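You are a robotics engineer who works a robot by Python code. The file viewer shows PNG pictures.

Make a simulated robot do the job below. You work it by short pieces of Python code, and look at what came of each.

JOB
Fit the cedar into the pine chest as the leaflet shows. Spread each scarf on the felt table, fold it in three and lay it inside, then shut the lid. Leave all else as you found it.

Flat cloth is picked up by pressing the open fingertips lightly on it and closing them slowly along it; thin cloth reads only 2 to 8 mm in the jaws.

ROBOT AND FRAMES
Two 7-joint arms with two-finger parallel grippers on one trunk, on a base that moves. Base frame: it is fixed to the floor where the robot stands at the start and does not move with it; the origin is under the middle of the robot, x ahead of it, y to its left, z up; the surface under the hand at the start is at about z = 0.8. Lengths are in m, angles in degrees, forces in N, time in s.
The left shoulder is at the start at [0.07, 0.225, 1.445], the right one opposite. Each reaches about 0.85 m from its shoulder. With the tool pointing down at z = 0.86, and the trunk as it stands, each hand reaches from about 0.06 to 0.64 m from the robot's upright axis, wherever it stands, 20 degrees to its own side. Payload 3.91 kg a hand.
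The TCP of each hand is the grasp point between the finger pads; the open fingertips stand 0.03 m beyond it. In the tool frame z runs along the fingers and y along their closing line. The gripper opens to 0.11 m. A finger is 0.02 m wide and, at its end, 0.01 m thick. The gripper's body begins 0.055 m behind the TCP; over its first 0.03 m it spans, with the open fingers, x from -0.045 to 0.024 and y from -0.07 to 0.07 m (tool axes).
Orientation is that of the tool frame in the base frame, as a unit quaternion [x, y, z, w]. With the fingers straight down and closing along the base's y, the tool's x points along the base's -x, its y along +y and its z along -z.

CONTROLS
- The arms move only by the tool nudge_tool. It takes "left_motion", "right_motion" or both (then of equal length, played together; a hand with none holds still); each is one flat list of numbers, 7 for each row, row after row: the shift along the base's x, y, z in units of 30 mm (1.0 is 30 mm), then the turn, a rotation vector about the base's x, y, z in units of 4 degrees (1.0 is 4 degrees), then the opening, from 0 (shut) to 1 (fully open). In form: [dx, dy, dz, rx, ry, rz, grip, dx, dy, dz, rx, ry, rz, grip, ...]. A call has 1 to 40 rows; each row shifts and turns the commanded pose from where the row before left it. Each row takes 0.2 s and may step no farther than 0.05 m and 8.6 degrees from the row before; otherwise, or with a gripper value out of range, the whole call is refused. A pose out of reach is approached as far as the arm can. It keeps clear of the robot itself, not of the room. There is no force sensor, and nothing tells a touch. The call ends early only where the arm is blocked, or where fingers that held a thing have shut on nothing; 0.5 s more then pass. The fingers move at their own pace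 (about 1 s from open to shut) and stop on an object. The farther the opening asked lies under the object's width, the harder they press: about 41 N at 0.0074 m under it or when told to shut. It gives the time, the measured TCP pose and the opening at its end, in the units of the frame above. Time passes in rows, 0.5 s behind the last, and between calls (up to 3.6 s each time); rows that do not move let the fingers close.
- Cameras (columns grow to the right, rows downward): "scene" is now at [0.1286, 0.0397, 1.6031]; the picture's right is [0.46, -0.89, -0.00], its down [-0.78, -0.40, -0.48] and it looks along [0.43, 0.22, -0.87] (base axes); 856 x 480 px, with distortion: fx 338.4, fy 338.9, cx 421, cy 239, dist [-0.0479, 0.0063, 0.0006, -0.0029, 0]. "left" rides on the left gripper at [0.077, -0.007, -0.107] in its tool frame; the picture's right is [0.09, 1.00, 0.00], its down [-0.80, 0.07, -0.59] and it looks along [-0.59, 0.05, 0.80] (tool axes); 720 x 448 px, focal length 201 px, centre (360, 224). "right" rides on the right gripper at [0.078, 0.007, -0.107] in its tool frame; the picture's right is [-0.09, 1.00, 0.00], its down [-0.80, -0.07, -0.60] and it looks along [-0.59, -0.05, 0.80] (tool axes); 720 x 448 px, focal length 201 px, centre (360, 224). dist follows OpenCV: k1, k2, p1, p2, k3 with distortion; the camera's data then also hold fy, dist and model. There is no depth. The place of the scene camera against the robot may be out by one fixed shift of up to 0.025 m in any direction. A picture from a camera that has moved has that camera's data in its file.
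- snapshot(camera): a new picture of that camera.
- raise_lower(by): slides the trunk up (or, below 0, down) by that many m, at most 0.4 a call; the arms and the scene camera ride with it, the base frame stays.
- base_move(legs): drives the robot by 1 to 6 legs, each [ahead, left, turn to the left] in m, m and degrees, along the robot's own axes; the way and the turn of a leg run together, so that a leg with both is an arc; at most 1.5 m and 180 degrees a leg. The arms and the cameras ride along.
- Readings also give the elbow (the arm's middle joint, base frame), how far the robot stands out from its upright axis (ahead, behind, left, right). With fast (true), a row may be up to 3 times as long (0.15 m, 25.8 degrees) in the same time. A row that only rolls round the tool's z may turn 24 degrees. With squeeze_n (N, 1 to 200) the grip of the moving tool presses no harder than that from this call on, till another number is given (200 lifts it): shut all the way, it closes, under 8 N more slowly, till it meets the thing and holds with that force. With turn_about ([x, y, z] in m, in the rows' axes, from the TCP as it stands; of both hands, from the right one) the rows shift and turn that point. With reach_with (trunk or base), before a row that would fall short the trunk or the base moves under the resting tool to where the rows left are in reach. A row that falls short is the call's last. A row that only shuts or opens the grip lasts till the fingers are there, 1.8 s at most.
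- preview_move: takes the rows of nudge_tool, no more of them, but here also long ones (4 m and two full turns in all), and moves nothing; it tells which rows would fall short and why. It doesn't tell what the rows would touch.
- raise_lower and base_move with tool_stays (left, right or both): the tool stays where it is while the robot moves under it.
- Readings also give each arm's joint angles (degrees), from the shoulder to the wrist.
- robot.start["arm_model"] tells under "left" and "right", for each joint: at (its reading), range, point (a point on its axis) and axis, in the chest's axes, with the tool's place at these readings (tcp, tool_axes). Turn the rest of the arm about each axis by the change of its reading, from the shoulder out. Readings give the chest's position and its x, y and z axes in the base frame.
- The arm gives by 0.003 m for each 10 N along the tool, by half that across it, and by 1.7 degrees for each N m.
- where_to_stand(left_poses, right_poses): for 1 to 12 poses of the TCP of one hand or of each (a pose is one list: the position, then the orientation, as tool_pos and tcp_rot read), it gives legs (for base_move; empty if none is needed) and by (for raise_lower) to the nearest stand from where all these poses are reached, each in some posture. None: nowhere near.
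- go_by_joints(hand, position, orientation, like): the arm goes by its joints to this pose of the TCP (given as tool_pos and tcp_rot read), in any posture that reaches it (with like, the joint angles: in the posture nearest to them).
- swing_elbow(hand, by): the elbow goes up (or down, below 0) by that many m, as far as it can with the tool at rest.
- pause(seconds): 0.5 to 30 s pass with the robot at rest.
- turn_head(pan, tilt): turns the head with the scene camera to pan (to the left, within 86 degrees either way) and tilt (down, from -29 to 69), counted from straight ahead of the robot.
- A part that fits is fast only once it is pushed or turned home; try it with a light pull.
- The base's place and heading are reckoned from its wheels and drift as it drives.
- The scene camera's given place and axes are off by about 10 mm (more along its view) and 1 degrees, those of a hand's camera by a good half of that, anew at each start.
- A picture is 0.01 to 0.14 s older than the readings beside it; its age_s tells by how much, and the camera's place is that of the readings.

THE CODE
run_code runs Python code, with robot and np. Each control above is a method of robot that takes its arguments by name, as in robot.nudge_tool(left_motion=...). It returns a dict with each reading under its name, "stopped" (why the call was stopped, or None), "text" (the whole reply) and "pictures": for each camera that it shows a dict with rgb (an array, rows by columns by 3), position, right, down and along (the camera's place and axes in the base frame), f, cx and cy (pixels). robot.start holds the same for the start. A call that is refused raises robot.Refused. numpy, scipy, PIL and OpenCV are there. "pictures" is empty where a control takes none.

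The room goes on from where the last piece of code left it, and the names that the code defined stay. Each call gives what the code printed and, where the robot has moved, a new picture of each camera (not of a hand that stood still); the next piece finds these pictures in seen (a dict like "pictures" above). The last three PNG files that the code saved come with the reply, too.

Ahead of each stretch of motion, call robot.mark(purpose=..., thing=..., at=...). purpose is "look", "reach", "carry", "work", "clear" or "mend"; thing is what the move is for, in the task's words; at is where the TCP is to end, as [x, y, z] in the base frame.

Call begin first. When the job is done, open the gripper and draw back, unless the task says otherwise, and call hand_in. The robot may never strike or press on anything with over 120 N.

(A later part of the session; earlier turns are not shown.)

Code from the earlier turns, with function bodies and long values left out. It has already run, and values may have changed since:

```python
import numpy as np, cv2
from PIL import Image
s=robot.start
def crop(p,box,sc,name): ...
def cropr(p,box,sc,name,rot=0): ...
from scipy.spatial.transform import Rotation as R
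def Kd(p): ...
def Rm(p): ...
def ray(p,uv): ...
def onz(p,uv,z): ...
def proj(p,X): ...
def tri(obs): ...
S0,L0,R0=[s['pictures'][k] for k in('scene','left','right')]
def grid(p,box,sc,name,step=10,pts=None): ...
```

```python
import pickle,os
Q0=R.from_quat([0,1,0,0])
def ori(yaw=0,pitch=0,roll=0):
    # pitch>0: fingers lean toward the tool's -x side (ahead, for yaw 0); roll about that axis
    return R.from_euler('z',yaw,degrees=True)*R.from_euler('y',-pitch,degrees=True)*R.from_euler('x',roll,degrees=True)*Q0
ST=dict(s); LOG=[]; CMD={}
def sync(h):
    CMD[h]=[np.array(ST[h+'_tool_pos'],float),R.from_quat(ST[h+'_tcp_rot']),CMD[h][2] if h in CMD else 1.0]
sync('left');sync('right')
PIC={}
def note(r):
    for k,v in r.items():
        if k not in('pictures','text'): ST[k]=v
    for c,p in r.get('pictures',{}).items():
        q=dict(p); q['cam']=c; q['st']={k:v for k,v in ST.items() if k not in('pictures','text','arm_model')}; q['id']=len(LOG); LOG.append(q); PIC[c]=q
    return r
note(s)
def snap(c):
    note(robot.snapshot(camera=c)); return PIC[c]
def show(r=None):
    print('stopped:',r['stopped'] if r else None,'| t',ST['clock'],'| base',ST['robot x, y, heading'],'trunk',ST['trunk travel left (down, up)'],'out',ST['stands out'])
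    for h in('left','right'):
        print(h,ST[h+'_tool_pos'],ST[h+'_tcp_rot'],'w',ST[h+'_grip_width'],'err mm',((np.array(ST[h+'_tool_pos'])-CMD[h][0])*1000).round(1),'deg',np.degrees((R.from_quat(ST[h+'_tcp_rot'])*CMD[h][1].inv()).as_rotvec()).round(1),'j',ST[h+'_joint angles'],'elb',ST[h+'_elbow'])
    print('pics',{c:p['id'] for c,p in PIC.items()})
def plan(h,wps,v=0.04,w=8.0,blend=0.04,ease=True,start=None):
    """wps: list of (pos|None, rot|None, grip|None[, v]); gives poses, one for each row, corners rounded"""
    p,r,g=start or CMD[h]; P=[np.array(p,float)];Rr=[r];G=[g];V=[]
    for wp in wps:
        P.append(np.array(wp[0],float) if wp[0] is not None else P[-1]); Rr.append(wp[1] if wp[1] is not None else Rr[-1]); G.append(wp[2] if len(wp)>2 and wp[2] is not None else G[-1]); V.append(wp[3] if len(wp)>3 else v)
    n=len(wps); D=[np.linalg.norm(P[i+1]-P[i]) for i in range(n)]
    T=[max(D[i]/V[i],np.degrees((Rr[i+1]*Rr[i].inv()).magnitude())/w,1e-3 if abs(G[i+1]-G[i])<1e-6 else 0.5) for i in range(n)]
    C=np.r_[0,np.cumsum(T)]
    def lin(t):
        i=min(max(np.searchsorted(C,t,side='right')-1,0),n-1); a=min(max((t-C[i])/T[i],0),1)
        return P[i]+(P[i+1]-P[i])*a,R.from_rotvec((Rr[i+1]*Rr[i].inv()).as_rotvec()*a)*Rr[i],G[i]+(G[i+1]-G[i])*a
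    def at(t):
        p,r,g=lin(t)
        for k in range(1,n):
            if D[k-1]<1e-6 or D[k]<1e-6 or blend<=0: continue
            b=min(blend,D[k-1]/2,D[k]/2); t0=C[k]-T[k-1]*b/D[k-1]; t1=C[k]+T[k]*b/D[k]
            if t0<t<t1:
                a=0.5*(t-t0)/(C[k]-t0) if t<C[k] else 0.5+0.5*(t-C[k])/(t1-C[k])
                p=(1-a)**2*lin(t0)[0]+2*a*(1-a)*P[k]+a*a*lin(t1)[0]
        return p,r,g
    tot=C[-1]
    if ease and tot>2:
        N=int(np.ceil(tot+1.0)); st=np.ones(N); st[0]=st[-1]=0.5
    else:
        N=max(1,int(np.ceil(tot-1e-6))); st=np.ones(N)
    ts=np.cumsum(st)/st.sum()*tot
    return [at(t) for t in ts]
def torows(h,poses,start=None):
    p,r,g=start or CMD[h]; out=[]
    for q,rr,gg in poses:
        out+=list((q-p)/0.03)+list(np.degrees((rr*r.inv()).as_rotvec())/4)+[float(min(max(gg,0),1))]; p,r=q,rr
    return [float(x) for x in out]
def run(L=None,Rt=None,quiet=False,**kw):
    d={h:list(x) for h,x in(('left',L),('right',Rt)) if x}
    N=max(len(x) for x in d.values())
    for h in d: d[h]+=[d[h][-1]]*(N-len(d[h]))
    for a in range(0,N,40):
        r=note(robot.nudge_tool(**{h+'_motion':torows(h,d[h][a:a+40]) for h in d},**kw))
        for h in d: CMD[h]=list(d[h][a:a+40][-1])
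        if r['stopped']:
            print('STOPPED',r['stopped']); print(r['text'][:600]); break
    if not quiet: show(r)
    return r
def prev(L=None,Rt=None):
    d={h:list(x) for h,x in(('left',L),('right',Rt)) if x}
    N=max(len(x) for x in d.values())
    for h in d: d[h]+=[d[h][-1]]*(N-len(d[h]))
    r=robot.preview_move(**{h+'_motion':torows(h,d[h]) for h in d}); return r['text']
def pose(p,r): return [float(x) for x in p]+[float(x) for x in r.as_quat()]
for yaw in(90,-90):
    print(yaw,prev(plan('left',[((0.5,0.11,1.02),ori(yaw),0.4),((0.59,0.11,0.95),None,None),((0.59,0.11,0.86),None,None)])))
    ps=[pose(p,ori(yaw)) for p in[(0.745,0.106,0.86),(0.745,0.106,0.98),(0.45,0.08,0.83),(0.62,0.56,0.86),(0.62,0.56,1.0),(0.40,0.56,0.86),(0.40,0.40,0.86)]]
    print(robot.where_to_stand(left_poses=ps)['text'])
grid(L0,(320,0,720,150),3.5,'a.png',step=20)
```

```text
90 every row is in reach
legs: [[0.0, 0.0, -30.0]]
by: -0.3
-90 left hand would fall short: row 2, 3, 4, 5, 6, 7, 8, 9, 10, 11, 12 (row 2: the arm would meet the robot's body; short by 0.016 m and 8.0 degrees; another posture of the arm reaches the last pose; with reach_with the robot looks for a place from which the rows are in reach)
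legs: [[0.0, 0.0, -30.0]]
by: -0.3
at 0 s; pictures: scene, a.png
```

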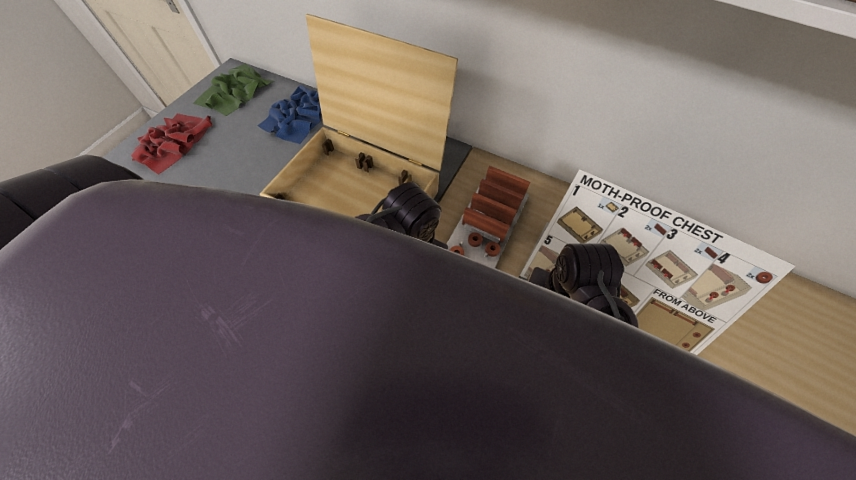

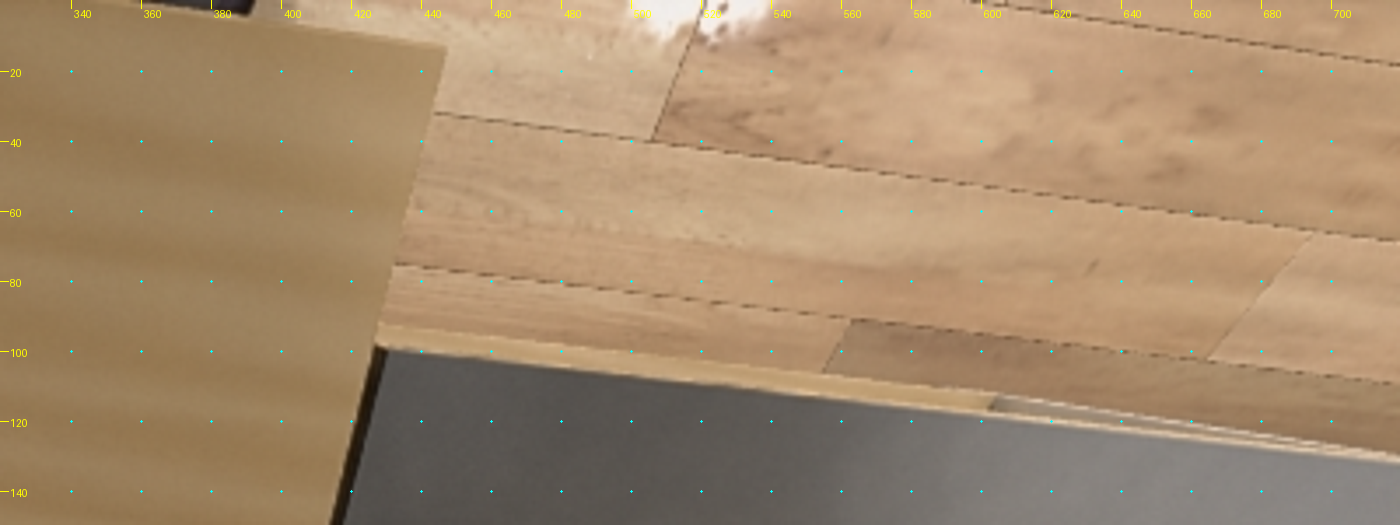

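```python
robot.mark(purpose='reach',thing='cedar board',at=[0.59,0.106,0.87])
L=plan('left',[((0.50,0.135,1.02),ori(90),0.42)])
Rr=plan('right',[((0.36,-0.33,1.08),None,None)],v=0.025)
print(prev(L,Rr))
r=run(L,Rr)
```

```text
right hand would fall short: row 4, 5, 6, 7, 8, 9, 10, 11 (row 4: the arm would meet the robot's body; short by 0.022 m and 0.0 degrees; another posture of the arm reaches the last pose; with reach_with the robot looks for a place from which the rows are in reach)
stopped: None | t 1.9 | base [-0.0007, -0.0006, 0.2] trunk [-0.94, 0.0] out [0.43, 0.26, 0.28, 0.28]
left [0.3795, 0.1648, 1.0084] [-0.225, 0.974, 0.002, -0.001] w 0.091 err mm [-120.5   29.8  -11.6] deg [  0.1   0.3 -64. ] j [-12.1, 0.2, -8.2, 113.4, -8.2, -101.6, 42.1] elb [0.026, 0.223, 1.148]
right [0.3655, -0.1347, 1.0148] [0.0, 1.0, 0.0, -0.001] w 0.11 err mm [  5.5 195.3 -65.2] deg [0. 0. 0.] j [-13.5, -2.0, -9.9, 115.1, -19.2, -102.8, 27.9] elb [0.019, -0.211, 1.149]
pics {'scene': 0, 'right': 1, 'left': 2}
at 2 s; pictures: scene, right, left
```

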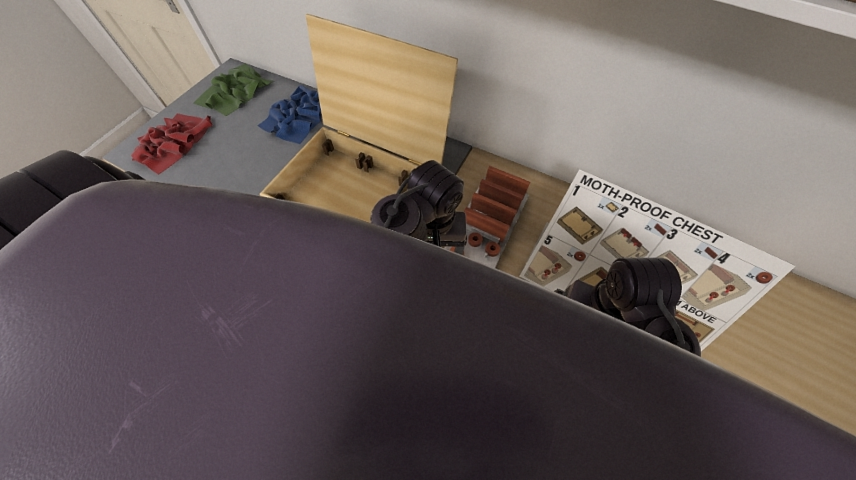

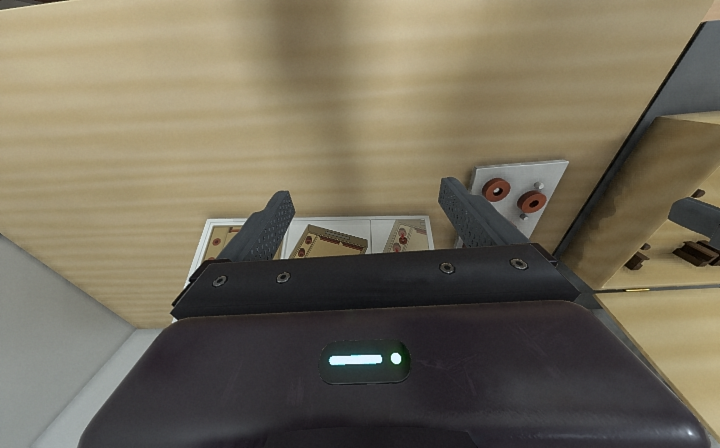

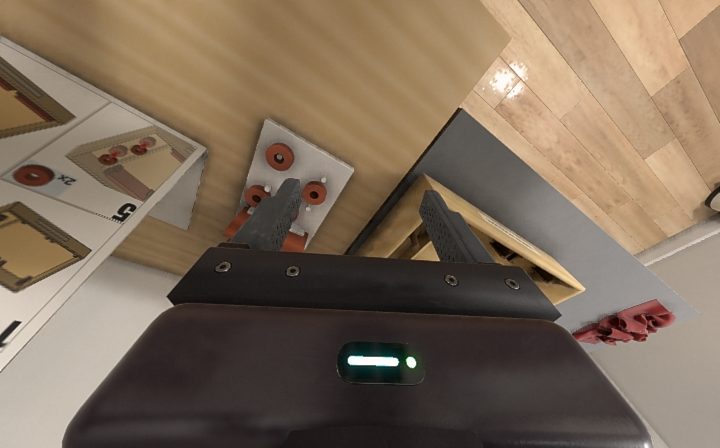

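```python
print(r['text']); print(r.keys(), r['pictures'].keys())
sync('left');sync('right'); CMD['left'][2]=0.091/0.11
def logseen():
    note({'pictures':seen}); print({c:p['id'] for c,p in PIC.items()})
logseen()
def run(L=None,Rt=None,quiet=False,check=True,**kw):
    d={h:list(x) for h,x in(('left',L),('right',Rt)) if x}
    N=max(len(x) for x in d.values())
    for h in d: d[h]+=[d[h][-1]]*(N-len(d[h]))
    for a in range(0,N,40):
        args={h+'_motion':torows(h,d[h][a:a+40]) for h in d}
        if check:
            t=robot.preview_move(**args)['text']
            if 'every row is in reach' not in t: raise RuntimeError('preview: '+t)
        r=note(robot.nudge_tool(**args,**kw))
        for h in d: CMD[h]=list(d[h][a:a+40][-1])
        bad=[h for h in d if np.linalg.norm(np.array(ST[h+'_tool_pos'])-CMD[h][0])>0.012]
        if r['stopped'] or 'short' in r['text'] or bad:
            print('!!! STOPPED',r['stopped']); print(r['text'][:500]); show(r)
            for h in d: sync(h)
            raise RuntimeError('stopped')
    if not quiet: show(r)
    return r
grid(PIC['left'],(0,20,230,300),4,'a.png',step=0)
grid(PIC['scene'],(510,200,700,330),6,'b.png',step=0)
```

```text
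clock: 1.9
left_tool_pos: [0.3795, 0.1648, 1.0084]
left_tcp_rot: [-0.225, 0.974, 0.002, -0.001]
left_grip_width: 0.091
left_joint angles: [-12.1, 0.2, -8.2, 113.4, -8.2, -101.6, 42.1]
left_elbow: [0.026, 0.223, 1.148]
right_tool_pos: [0.3655, -0.1347, 1.0148]
right_tcp_rot: [0.0, 1.0, 0.0, -0.001]
right_grip_width: 0.11
right_joint angles: [-13.5, -2.0, -9.9, 115.1, -19.2, -102.8, 27.9]
right_elbow: [0.019, -0.211, 1.149]
right hand out of reach, approached as far as the arm can: row 4 (row 4: the arm would meet the robot's body; short by 0.022 m and 0.0 degrees)
left joints allow a turn about the tool's z of: [20.0, -180.0]
right joints allow a turn about the tool's z of: [200.0, 0.0]
trunk travel left (down, up): [-0.94, 0.0]
robot x, y, heading: [-0.0007, -0.0006, 0.2]
stands out: [0.43, 0.26, 0.28, 0.28]
chest position: [0.0027, 0.0004, 1.4451]
chest axes: [[1.0, 0.0, -0.0018], [0.0, 1.0, -0.0003], [0.0018, 0.0003, 1.0]]
head pan, tilt: [27.5, 60.9]
dict_keys(['stopped', 'text', 'clock', 'left_tool_pos', 'left_tcp_rot', 'left_grip_width', 'left_joint angles', 'left_elbow', 'right_tool_pos', 'right_tcp_rot', 'right_grip_width', 'right_joint angles', 'right_elbow', 'right hand out of reach, approached as far as the arm can', "left joints allow a turn about the tool's z of", "right joints allow a turn about the tool's z of", 'trunk travel left (down, up)', 'robot x, y, heading', 'stands out', 'chest position', 'chest axes', 'head pan, tilt', 'pictures']) dict_keys([])
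{'scene': 3, 'right': 4, 'left': 5}
at 2 s; pictures: a.png, b.png
```

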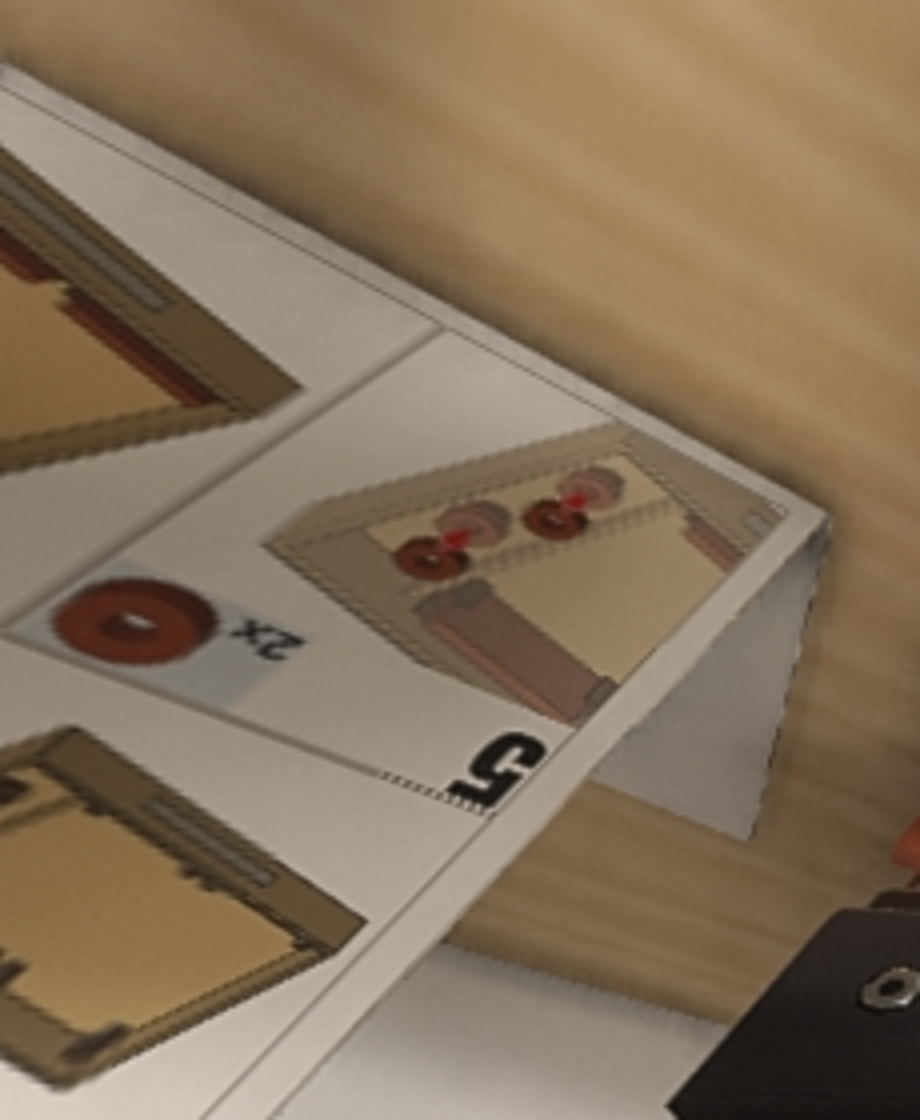

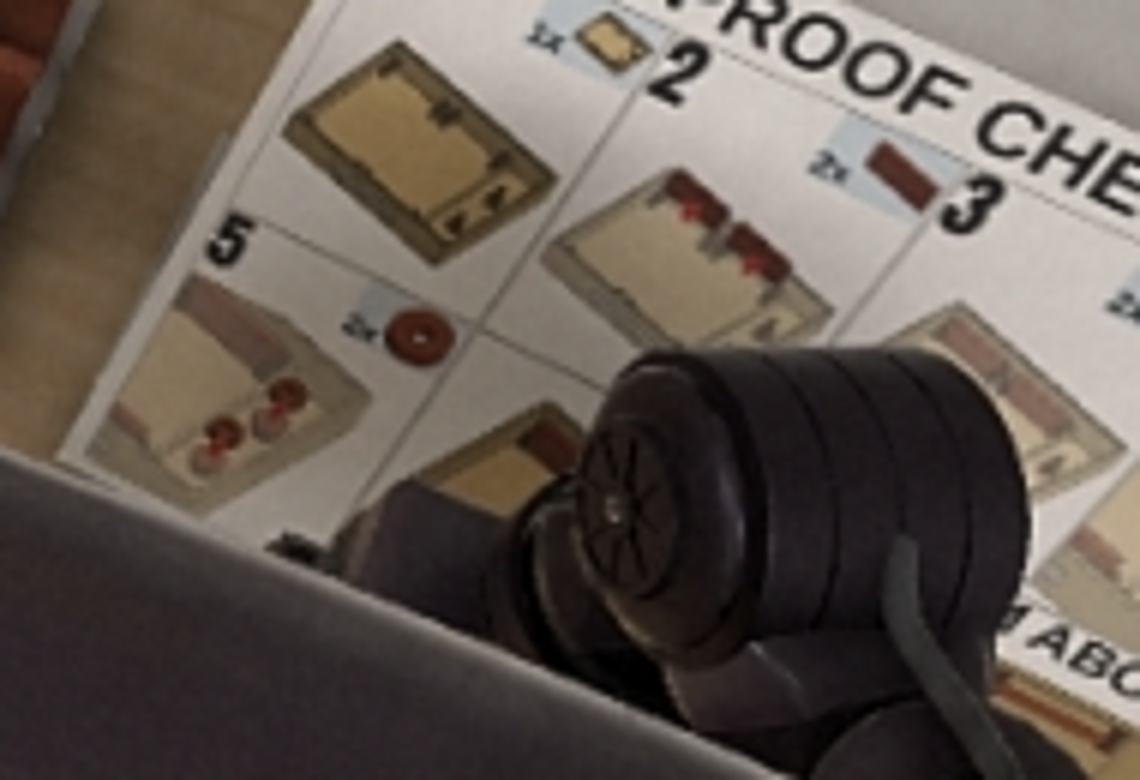

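```python
robot.mark(purpose='reach',thing='cedar board',at=[0.59,0.106,0.87])
r=run(plan('left',[((0.50,0.135,1.01),ori(90),0.42)]))
```

```text
stopped: None | t 4.7 | base [-0.0007, -0.0006, 0.2] trunk [-0.94, 0.0] out [0.56, 0.26, 0.28, 0.28]
left [0.5005, 0.135, 1.0095] [0.709, -0.705, -0.001, 0.0] w 0.046 err mm [ 0.5  0.  -0.5] deg [0.1 0.1 0.3] j [12.4, -0.1, -17.5, 88.4, 18.9, -100.8, 88.9] elb [0.153, 0.218, 1.156]
right [0.3663, -0.135, 1.0145] [0.0, 1.0, 0.0, -0.001] w 0.11 err mm [ 0.8 -0.3 -0.3] deg [0. 0. 0.] j [-13.6, -1.9, -9.9, 115.1, -19.2, -102.7, 28.0] elb [0.019, -0.212, 1.149]
pics {'scene': 3, 'right': 4, 'left': 5}
at 5 s; pictures: scene, left
```

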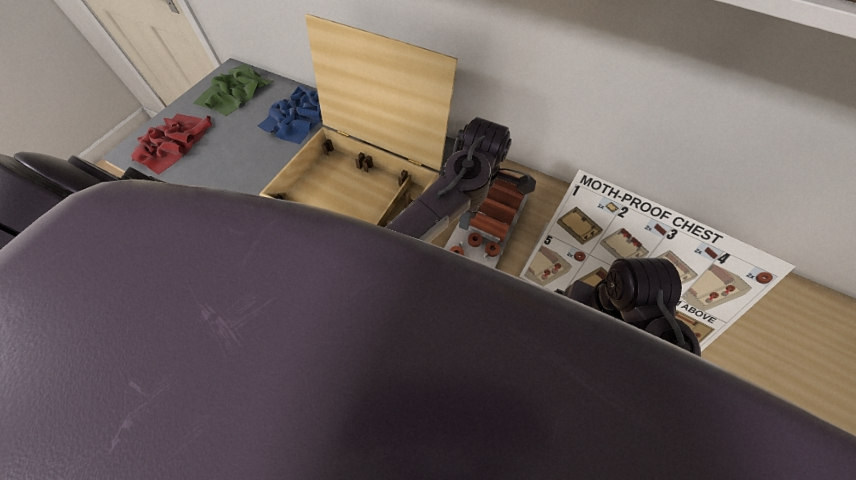

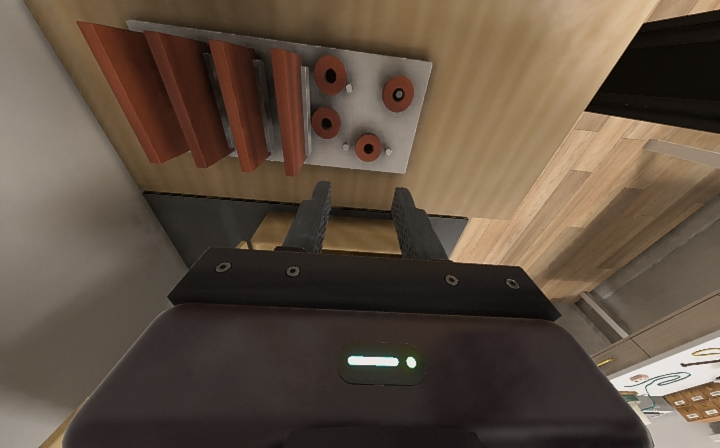

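```python
logseen()
grid(LOG[7],(295,45,440,180),8,'a.png')
grid(LOG[5],(235,110,365,240),9,'b.png')
grid(LOG[4],(465,150,580,240),10,'c.png')
```

```text
{'scene': 6, 'right': 7, 'left': 8}
at 5 s; pictures: a.png, b.png, c.png
```

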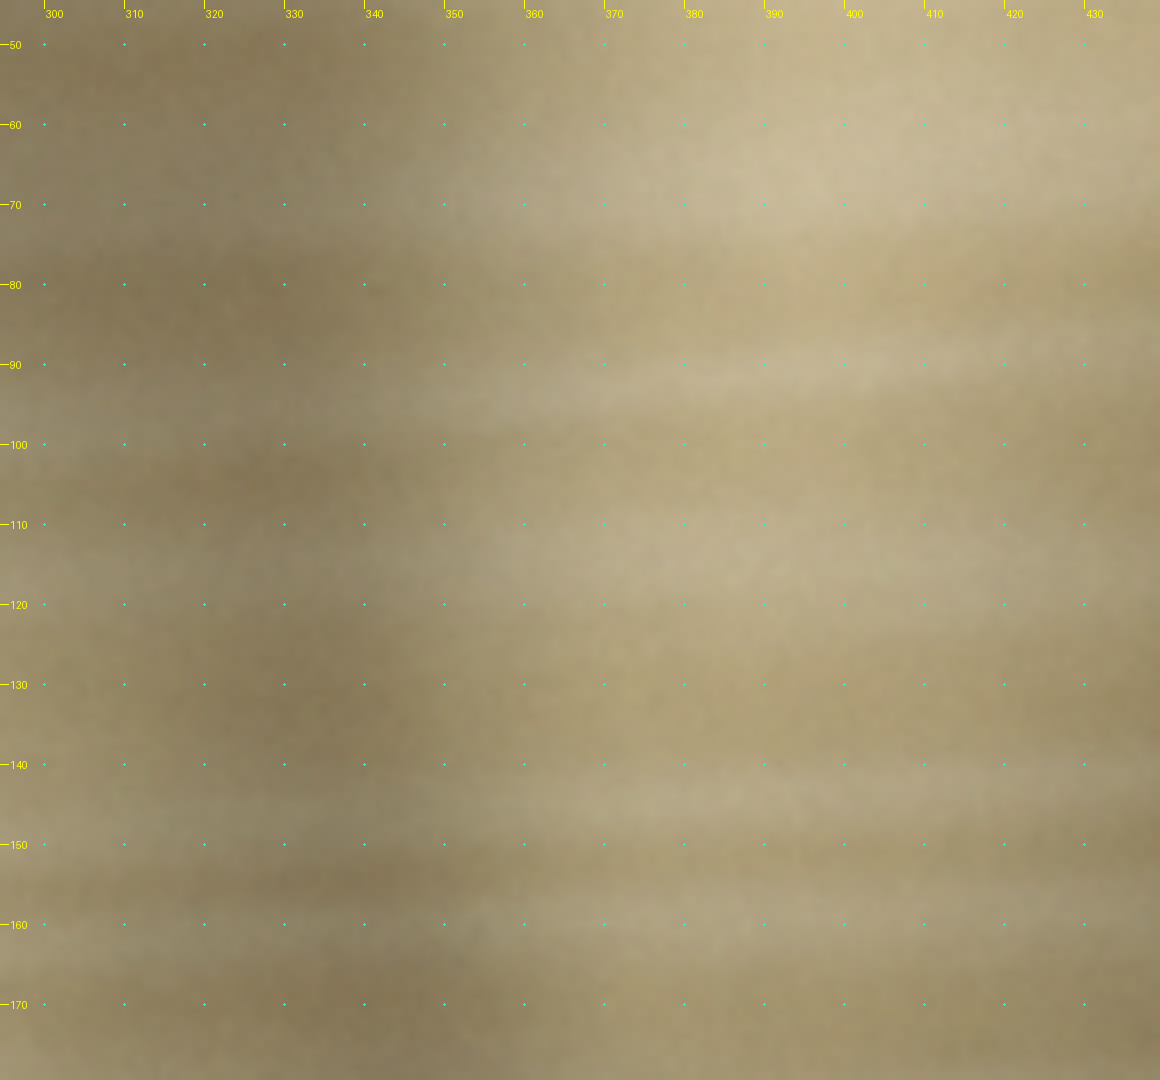

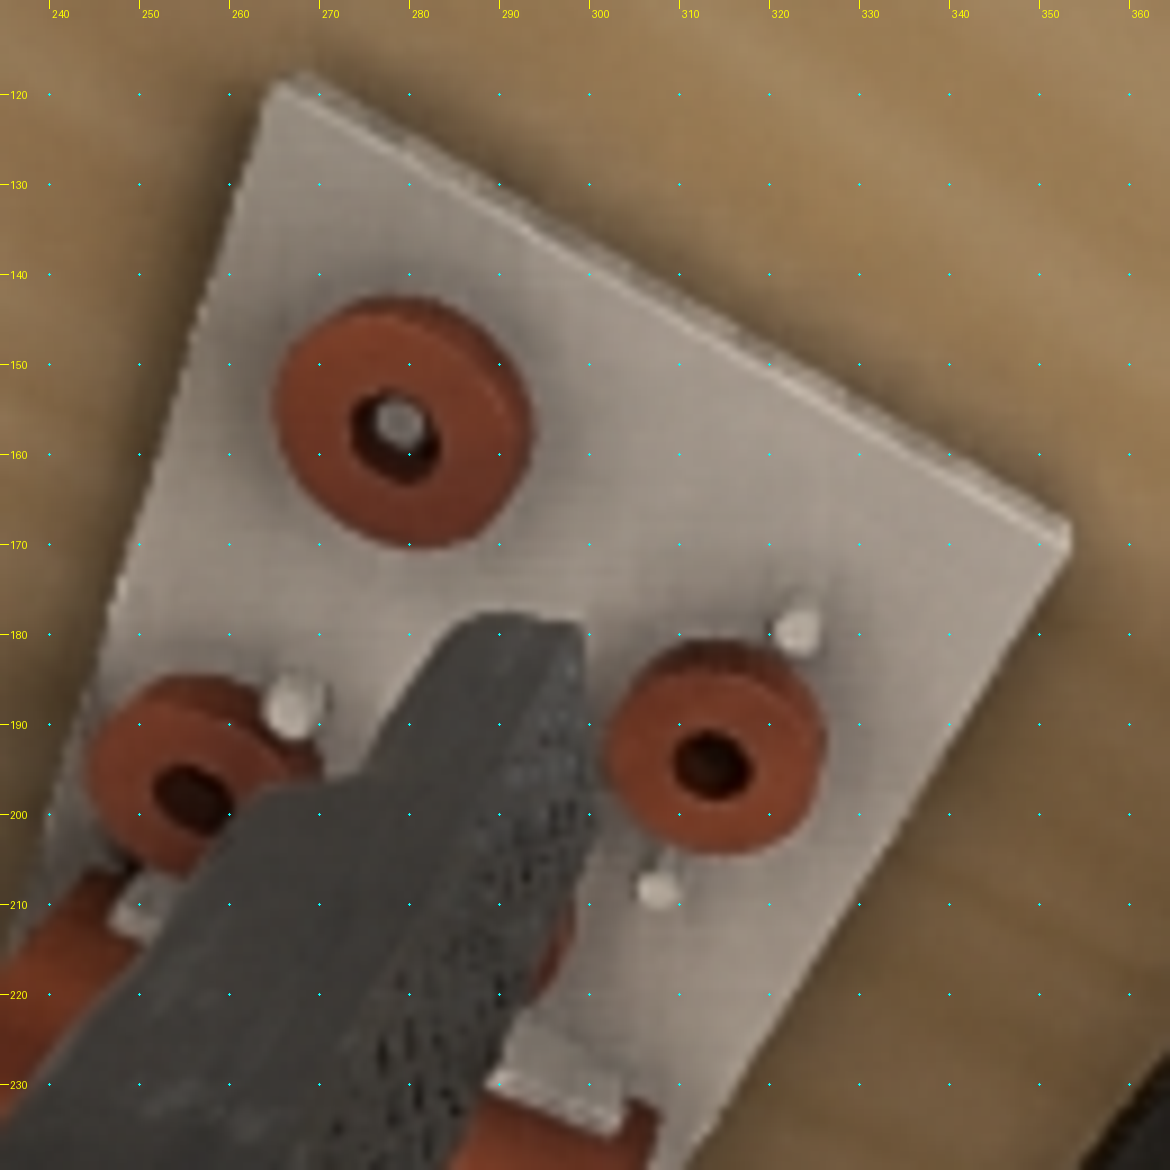

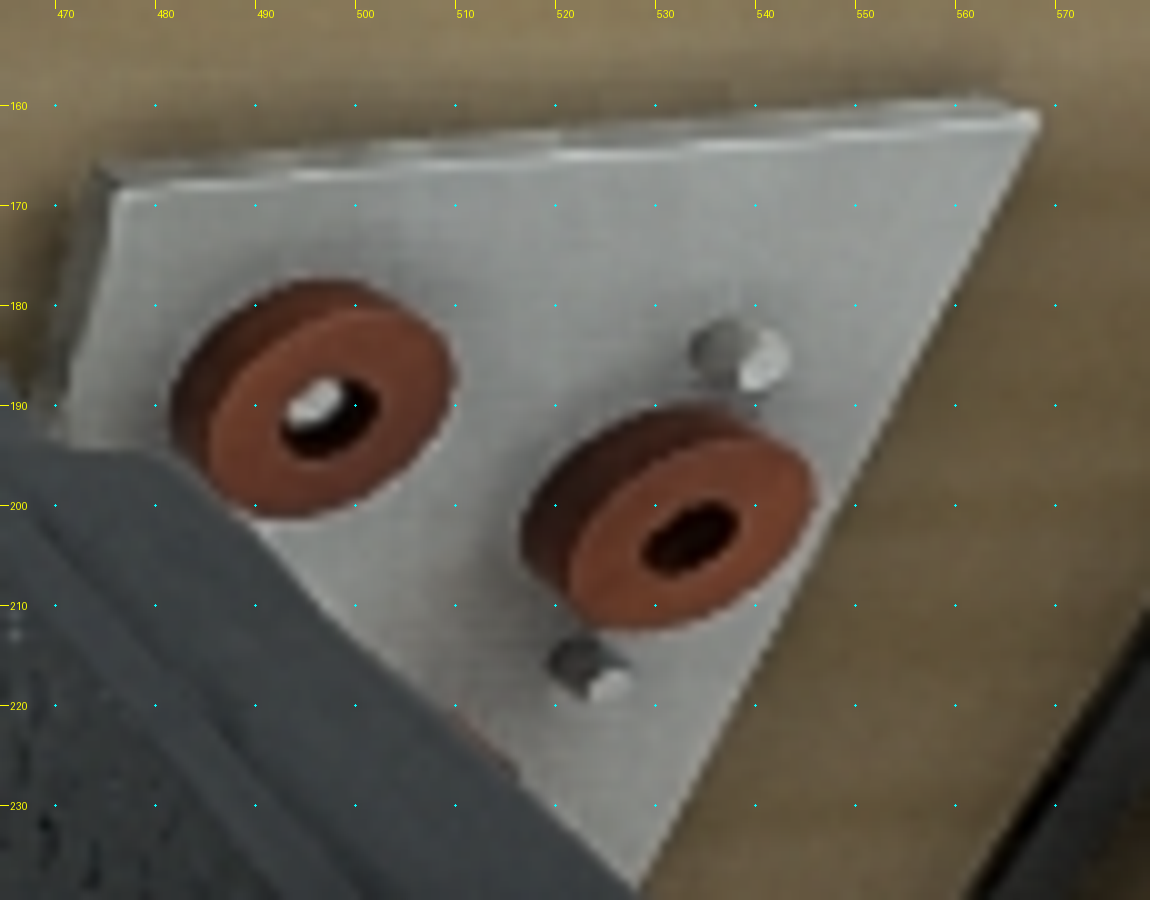

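```python
def logseen():
    new={c:p for c,p in seen.items() if not any(q['cam']==c and np.array_equal(q['rgb'],p['rgb']) for q in LOG[-12:])}
    note({'pictures':new}); print({c:p['id'] for c,p in PIC.items()})
grid(LOG[8],(295,45,440,215),7,'a.png')
grid(LOG[8],(70,10,320,190),5,'b.png')
grid(LOG[8],(420,0,720,260),4,'c.png',step=20)
```

```text
at 5 s; pictures: a.png, b.png, c.png
```

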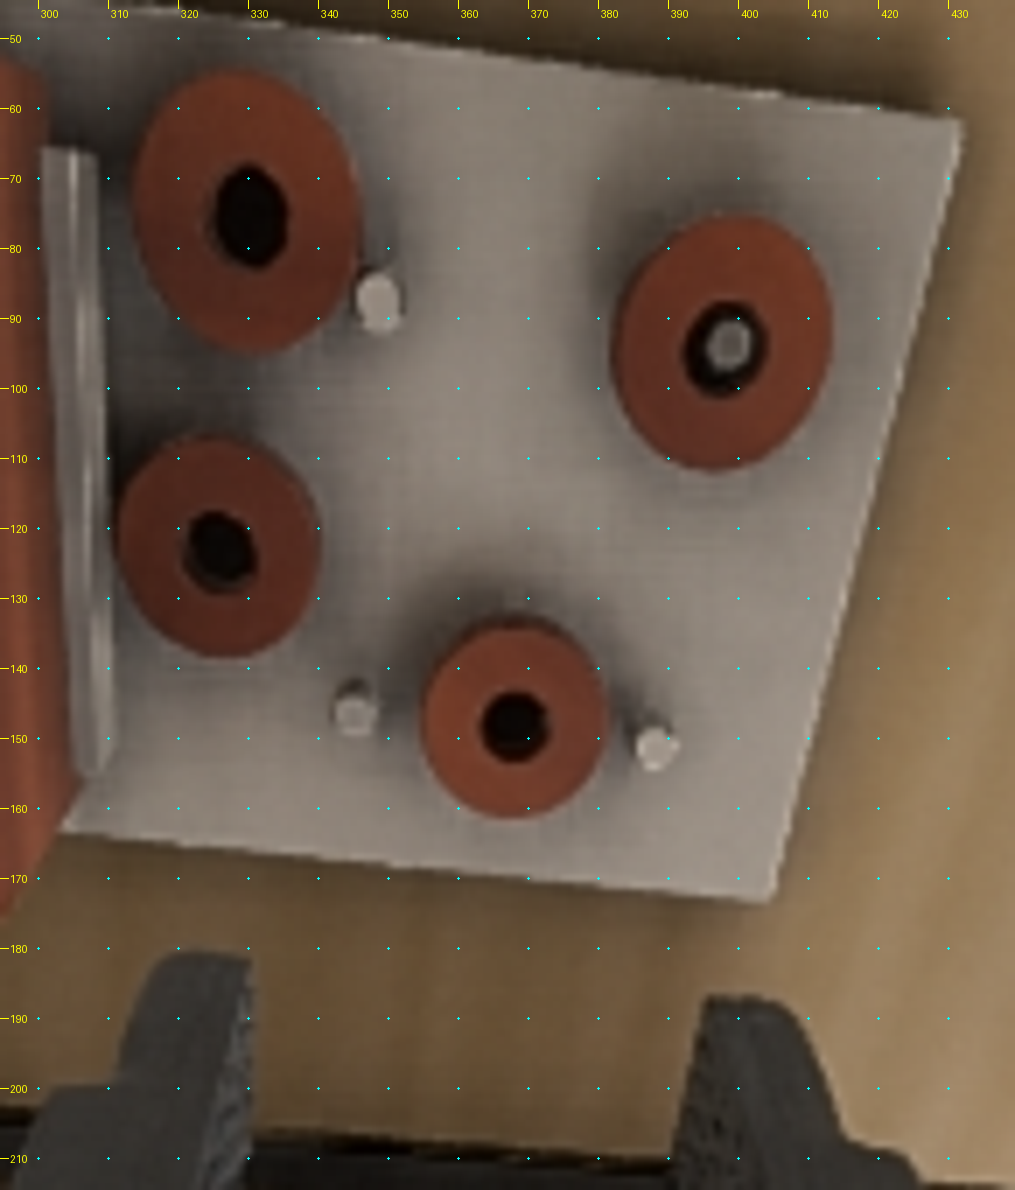

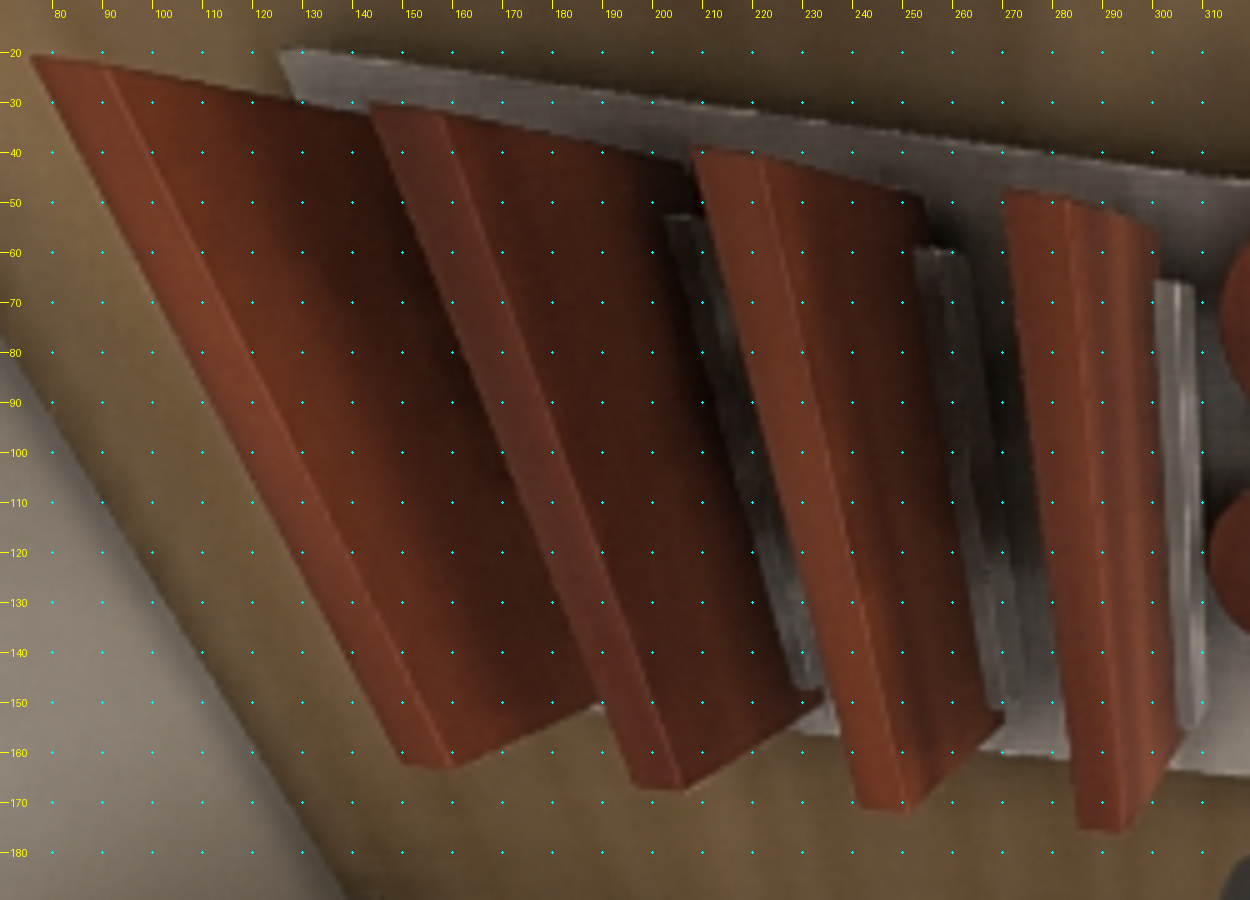

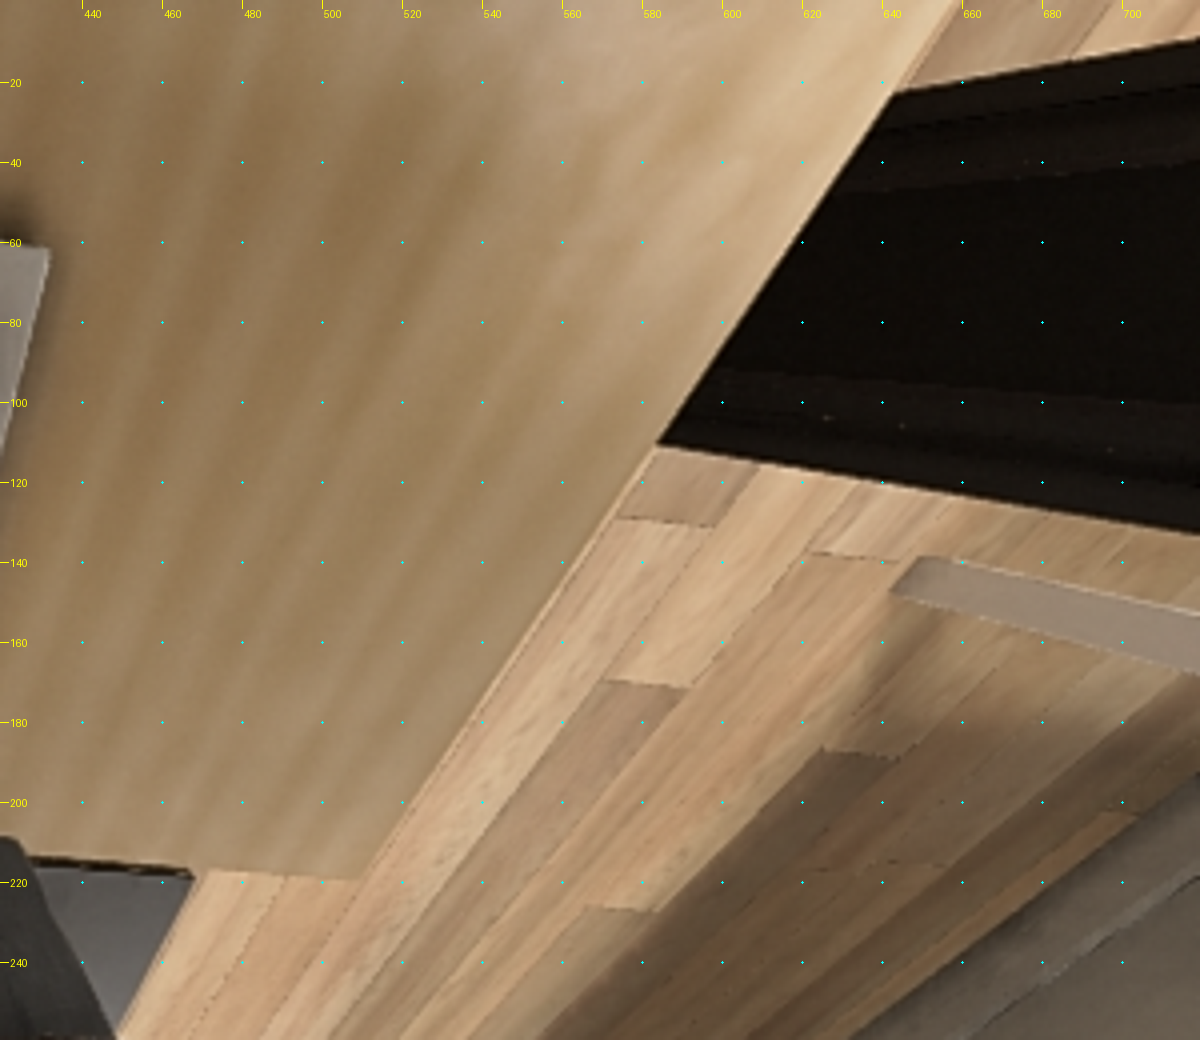

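```python
from scipy.optimize import least_squares
OBS={
'ringA':{2:(294.4,214.8),5:(278.4,158.1),8:(398.2,94.4),4:(497.4,191.2)},
'ringB':{2:(333.5,230.6),5:(313.7,194.6),8:(368.1,148.3),1:(503.3,210.8),4:(533.5,203.3),0:(456.3,251.6)},
'ringC':{2:(293.2,249.7),5:(256,198.4),8:(330.3,75.4),1:(448.3,240.2),0:(492.2,247.5)},
'ringD':{8:(326.1,123.3),0:(475,238),2:(320,252.6)},
'pinB':{2:(335.2,216.2),5:(323,179.8),8:(388.2,151.3),4:(540.8,185.5),1:(509.3,193)},
'pinD':{2:(334.2,242.5),5:(307.5,208.5),8:(345.1,147),4:(525.3,217.8),0:(461,242.3)},
'pinC':{2:(298,239.6),5:(266.5,188.6),8:(348.5,88),0:(485.5,254.8)},
'trayR':{5:(265,118.8),8:(432,61.5),4:(476,168.3),1:(441.5,174.8)},
'trayL':{2:(357.3,198.3),5:(353.7,170.5),8:(405,173.3),4:(568.5,161.8),1:(537.3,168.2)},
'b1R':{8:(270.2,47),0:(510.5,225)},'b1L':{8:(285,175),0:(466,206.3)},
'b4R':{8:(75.6,20.4),0:(530.3,182)},'b4L':{8:(150,162.5),0:(489,165.3)},
'tabC':{2:(446.5,13),5:(513,38),8:(510,219)},
'feltC':{2:(429,99),5:(459.5,108),8:(468,218.5)},
'chFLt':{2:(706.5,219),5:(585,290),0:(259,193)},
'chFRb':{2:(423,171.5),1:(627,120),4:(659,116)},
'hingeR':{0:(415,161.7),1:(614.3,300),4:(638,289.5)},
}
TIPS=[(2,-1,(285.5,177.7)),(2,1,(437,191)),(8,-1,(330.5,181.5)),(8,1,(395.3,186.7)),(1,1,(440.5,177.5))]
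CAL={'left':np.zeros(6),'right':np.zeros(6),'scene':np.zeros(9)}
def fix(p,cal=None):
    c=(cal or CAL)[p['cam']]; M=Rm(p); q=dict(p)
    pos=np.array(p['position'])+M@c[3:6]
    if len(c)>6: pos=pos+np.array(p['st']['chest axes']).T@c[6:9]
    M=M@R.from_rotvec(c[:3]).as_matrix()
    q['position']=pos;q['right'],q['down'],q['along']=M.T; return q
def F(i): return fix(LOG[i] if isinstance(i,(int,np.integer)) else (PIC[i] if isinstance(i,str) else i))
def toolT(p,h=None):
    h=h or p['cam']; return np.array(p['st'][h+'_tool_pos']),R.from_quat(p['st'][h+'_tcp_rot'])
PT={}
def BA(verbose=True,extra=None):
    names=list(OBS); X0=[PT[n] if n in PT else tri([(F(i),uv) for i,uv in OBS[n].items()])[0] for n in names]
    ids=sorted({i for n in names for i in OBS[n]}|{t[0] for t in TIPS})
    def unpack(x): return {'left':x[:6],'right':x[6:12],'scene':x[12:21]},x[21:23],x[23:23+3*len(names)].reshape(-1,3),x[23+3*len(names):].reshape(-1,6)
    def res(x,rep=False):
        cal,tip,X,dp=unpack(x); out=[];cams={}
        for k,i in enumerate(ids):
            q=fix(LOG[i],cal); q['position']=q['position']+dp[k,3:]; M=R.from_rotvec(dp[k,:3]).as_matrix()@Rm(q); q['right'],q['down'],q['along']=M.T; cams[i]=q
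        for i in ids:
            js=[j for j,n in enumerate(names) if i in OBS[n]]
            if not js: continue
            e=proj(cams[i],X[js])-np.array([OBS[names[j]][i] for j in js]); out+=list(e.ravel()/0.5)
            if rep: print(i,LOG[i]['cam'],{names[j]:tuple(ee.round(1).tolist()) for j,ee in zip(js,e) if np.abs(ee).max()>0.8},'rms',np.sqrt((e**2).mean()).round(2))
        for i,sg,uv in TIPS:
            tp,tr=toolT(LOG[i]); w=LOG[i]['st'][LOG[i]['cam']+'_grip_width']
            e=proj(fix(LOG[i],cal),tp+tr.apply([tip[0],sg*w/2,tip[1]]))[0]-uv; out+=list(e/0.7)
            if rep: print('tip',i,sg,e.round(1))
        out+=[(tip[0]-0.009)/0.002,(tip[1]-0.03)/0.001]
        for h in('left','right'): out+=list(cal[h][:3]/np.radians(0.7))+list(cal[h][3:]/0.006)
        c=cal['scene']; out+=list(c[:3]/np.radians(1.0))+list(c[3:6]/0.01)+list(c[6:]/0.014)
        out+=list(dp[:,:3].ravel()/np.radians(0.1))+list(dp[:,3:].ravel()/0.0006)
        if extra: out+=extra(dict(zip(names,X)))
        return np.array(out)
    x0=np.r_[CAL['left'],CAL['right'],CAL['scene'],0.009,0.03,np.ravel(X0),np.zeros(6*len(ids))]
    so=least_squares(res,x0,loss='soft_l1',f_scale=2,x_scale=0.01)
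    cal,tip,X,dp=unpack(so.x); CAL.update({k:v.copy() for k,v in cal.items()}); PT.update(dict(zip(names,X)))
    sd=np.sqrt(np.diag(np.linalg.inv(so.jac.T@so.jac)))
    if verbose:
        res(so.x,True)
        for k,a in(('left',0),('right',6),('scene',12)): print(k,np.degrees(cal[k][:3]).round(2),(cal[k][3:]*1000).round(1),'sd',np.degrees(sd[a:a+3]).round(2),(sd[a+3:a+6]*1000).round(1))
        print('tip',tip)
        for j,n in enumerate(names): print(n,X[j],(sd[23+3*j:26+3*j]*1000).round(1))
BA()
```

```text
0 scene {} rms 0.27
1 right {'chFRb': (0.8, 0.4)} rms 0.34
2 left {} rms 0.19
4 right {} rms 0.25
5 left {'feltC': (0.9, 0.0)} rms 0.32
8 left {'tabC': (-0.0, 0.8), 'feltC': (-0.0, -0.9)} rms 0.29
tip 2 -1 [-1.1 -1. ]
tip 2 1 [-1.  -1.3]
tip 8 -1 [2.1 1.1]
tip 8 1 [0.3 1.1]
tip 1 1 [0. 0.]
left [-0.46  0.24 -0.14] [-1.2  0.3  3.5] sd [0.26 0.25 0.29] [0.9 1.5 1.5]
right [ 0.49 -0.29 -0.01] [-3.3  3.   3.4] sd [0.43 0.42 0.3 ] [1.1 1.8 3. ]
scene [-0.25 -0.03 -0.34] [ -5.    6.2  -0.9 -16.3   3.4  -4.2] sd [0.64 0.61 0.32] [9.1 9.5 8.5]
tip [0.0101 0.0299]
ringA [0.4609 0.0765 0.8235] [1.1 1.1 2.2]
ringB [0.4893 0.1438 0.824 ] [1.  1.  2.5]
ringC [0.5432 0.066  0.8251] [1.2 1.3 2.5]
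ringD [0.5484 0.1173 0.8231] [1.3 1.2 2.9]
pinB [0.4596 0.1461 0.8198] [0.9 0.9 2.4]
pinD [0.5221 0.1455 0.8198] [1.1 1.1 2.6]
pinC [0.5213 0.0757 0.8187] [1.2 1.3 2.7]
trayR [0.4253 0.0416 0.808 ] [1.2 1.2 2.2]
trayL [0.4262 0.1808 0.8099] [1.  0.9 2.6]
b1R [0.5864 0.0501 0.888 ] [2.3 1.5 6. ]
b1L [0.592  0.1696 0.8781] [1.8 2.  4.1]
b4R [0.7473 0.0483 0.8774] [19.2  2.2 19.3]
b4L [0.7501 0.1691 0.8768] [6.5 3.2 6.6]
tabC [0.197  0.2593 0.7984] [1.9 1.5 4. ]
feltC [0.2768 0.2652 0.7932] [1.3 1.3 3.5]
chFLt [0.3757 0.6664 0.8817] [2.7 8.1 5.1]
chFRb [0.3735 0.2828 0.7996] [1.2 1.7 3.9]
hingeR [0.6549 0.3515 0.8883] [3.7 3.4 4.3]
at 5 s; pictures: none, as the robot has not moved
```

```python
def ony(p,uv,y):
    o,v=ray(p,uv); return o+v*(y-o[1])/v[1]
def onx(p,uv,x):
    o,v=ray(p,uv); return o+v*(x-o[0])/v[0]
S=F(6)
print('lid tops',ony(S,(307,14),0.666),ony(S,(457.5,58),0.283))
print('lid bottoms',ony(S,(322.5,124),0.666),ony(S,(438.5,170),0.283))
for uv in[(270.2,47),(283.5,49.3),(285,175),(294.5,176),(207.5,38.7),(222,40.5),(242,171),(251.5,172),(143,29.8),(157.5,32),(196.5,167),(206.5,167.8),(75.6,20.4),(90.5,22.8),(150,162.5),(160,163.5)]: print(uv,onz(F(8),uv,0.878))
print('board1 bottom',onz(F(8),(301,55),0.809),onz(F(8),(306.5,156.5),0.809))
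for uv in [(584,110),(719,132),(642,22),(719,9)]: 
    print('col',uv,[ony(F(8),uv,y) for y in ((0.1,0.12) if uv[1]>100 else(-0.1,-0.12))])
print('leg behind',onz(F(8),(643,146),0), onz(F(8),(579,297),0))
grid(LOG[6],(310,120,440,230),9,'a.png')
grid(LOG[4],(610,170,720,310),8,'b.png')
```

```text
lid tops [0.7185 0.666  1.1721] [0.7231 0.283  1.1733]
lid bottoms [0.6602 0.666  0.8844] [0.663  0.283  0.8834]
(270.2, 47) [0.5899 0.05   0.878 ]
(283.5, 49.3) [0.5785 0.0504 0.878 ]
(285, 175) [0.5921 0.1698 0.878 ]
(294.5, 176) [0.5805 0.17   0.878 ]
(207.5, 38.7) [0.6427 0.0498 0.878 ]
(222, 40.5) [0.6306 0.0497 0.878 ]
(242, 171) [0.6435 0.1696 0.878 ]
(251.5, 172) [0.6323 0.1698 0.878 ]
(143, 29.8) [0.6948 0.0493 0.878 ]
(157.5, 32) [0.6833 0.0495 0.878 ]
(196.5, 167) [0.6966 0.1696 0.878 ]
(206.5, 167.8) [0.685  0.1695 0.878 ]
(75.6, 20.4) [0.7469 0.0487 0.878 ]
(90.5, 22.8) [0.7357 0.0491 0.878 ]
(150, 162.5) [0.7491 0.1691 0.878 ]
(160, 163.5) [0.738  0.1692 0.878 ]
board1 bottom [0.5789 0.0507 0.809 ] [0.5799 0.1689 0.809 ]
col (584, 110) [array([-0.6056,  0.1   , -0.0077]), array([-1.1646,  0.12  , -0.5688])]
col (719, 132) [array([-0.6502,  0.1   ,  0.4287]), array([-1.2316,  0.12  ,  0.086 ])]
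col (642, 22) [array([-0.1497, -0.1   ,  0.4465]), array([-0.2322, -0.12  ,  0.3633])]
col (719, 9) [array([-0.1539, -0.1   ,  0.5717]), array([-0.2369, -0.12  ,  0.5041])]
leg behind [-1.0484  0.2276  0.    ] [-1.7714  1.5799  0.    ]
at 5 s; pictures: a.png, b.png
```

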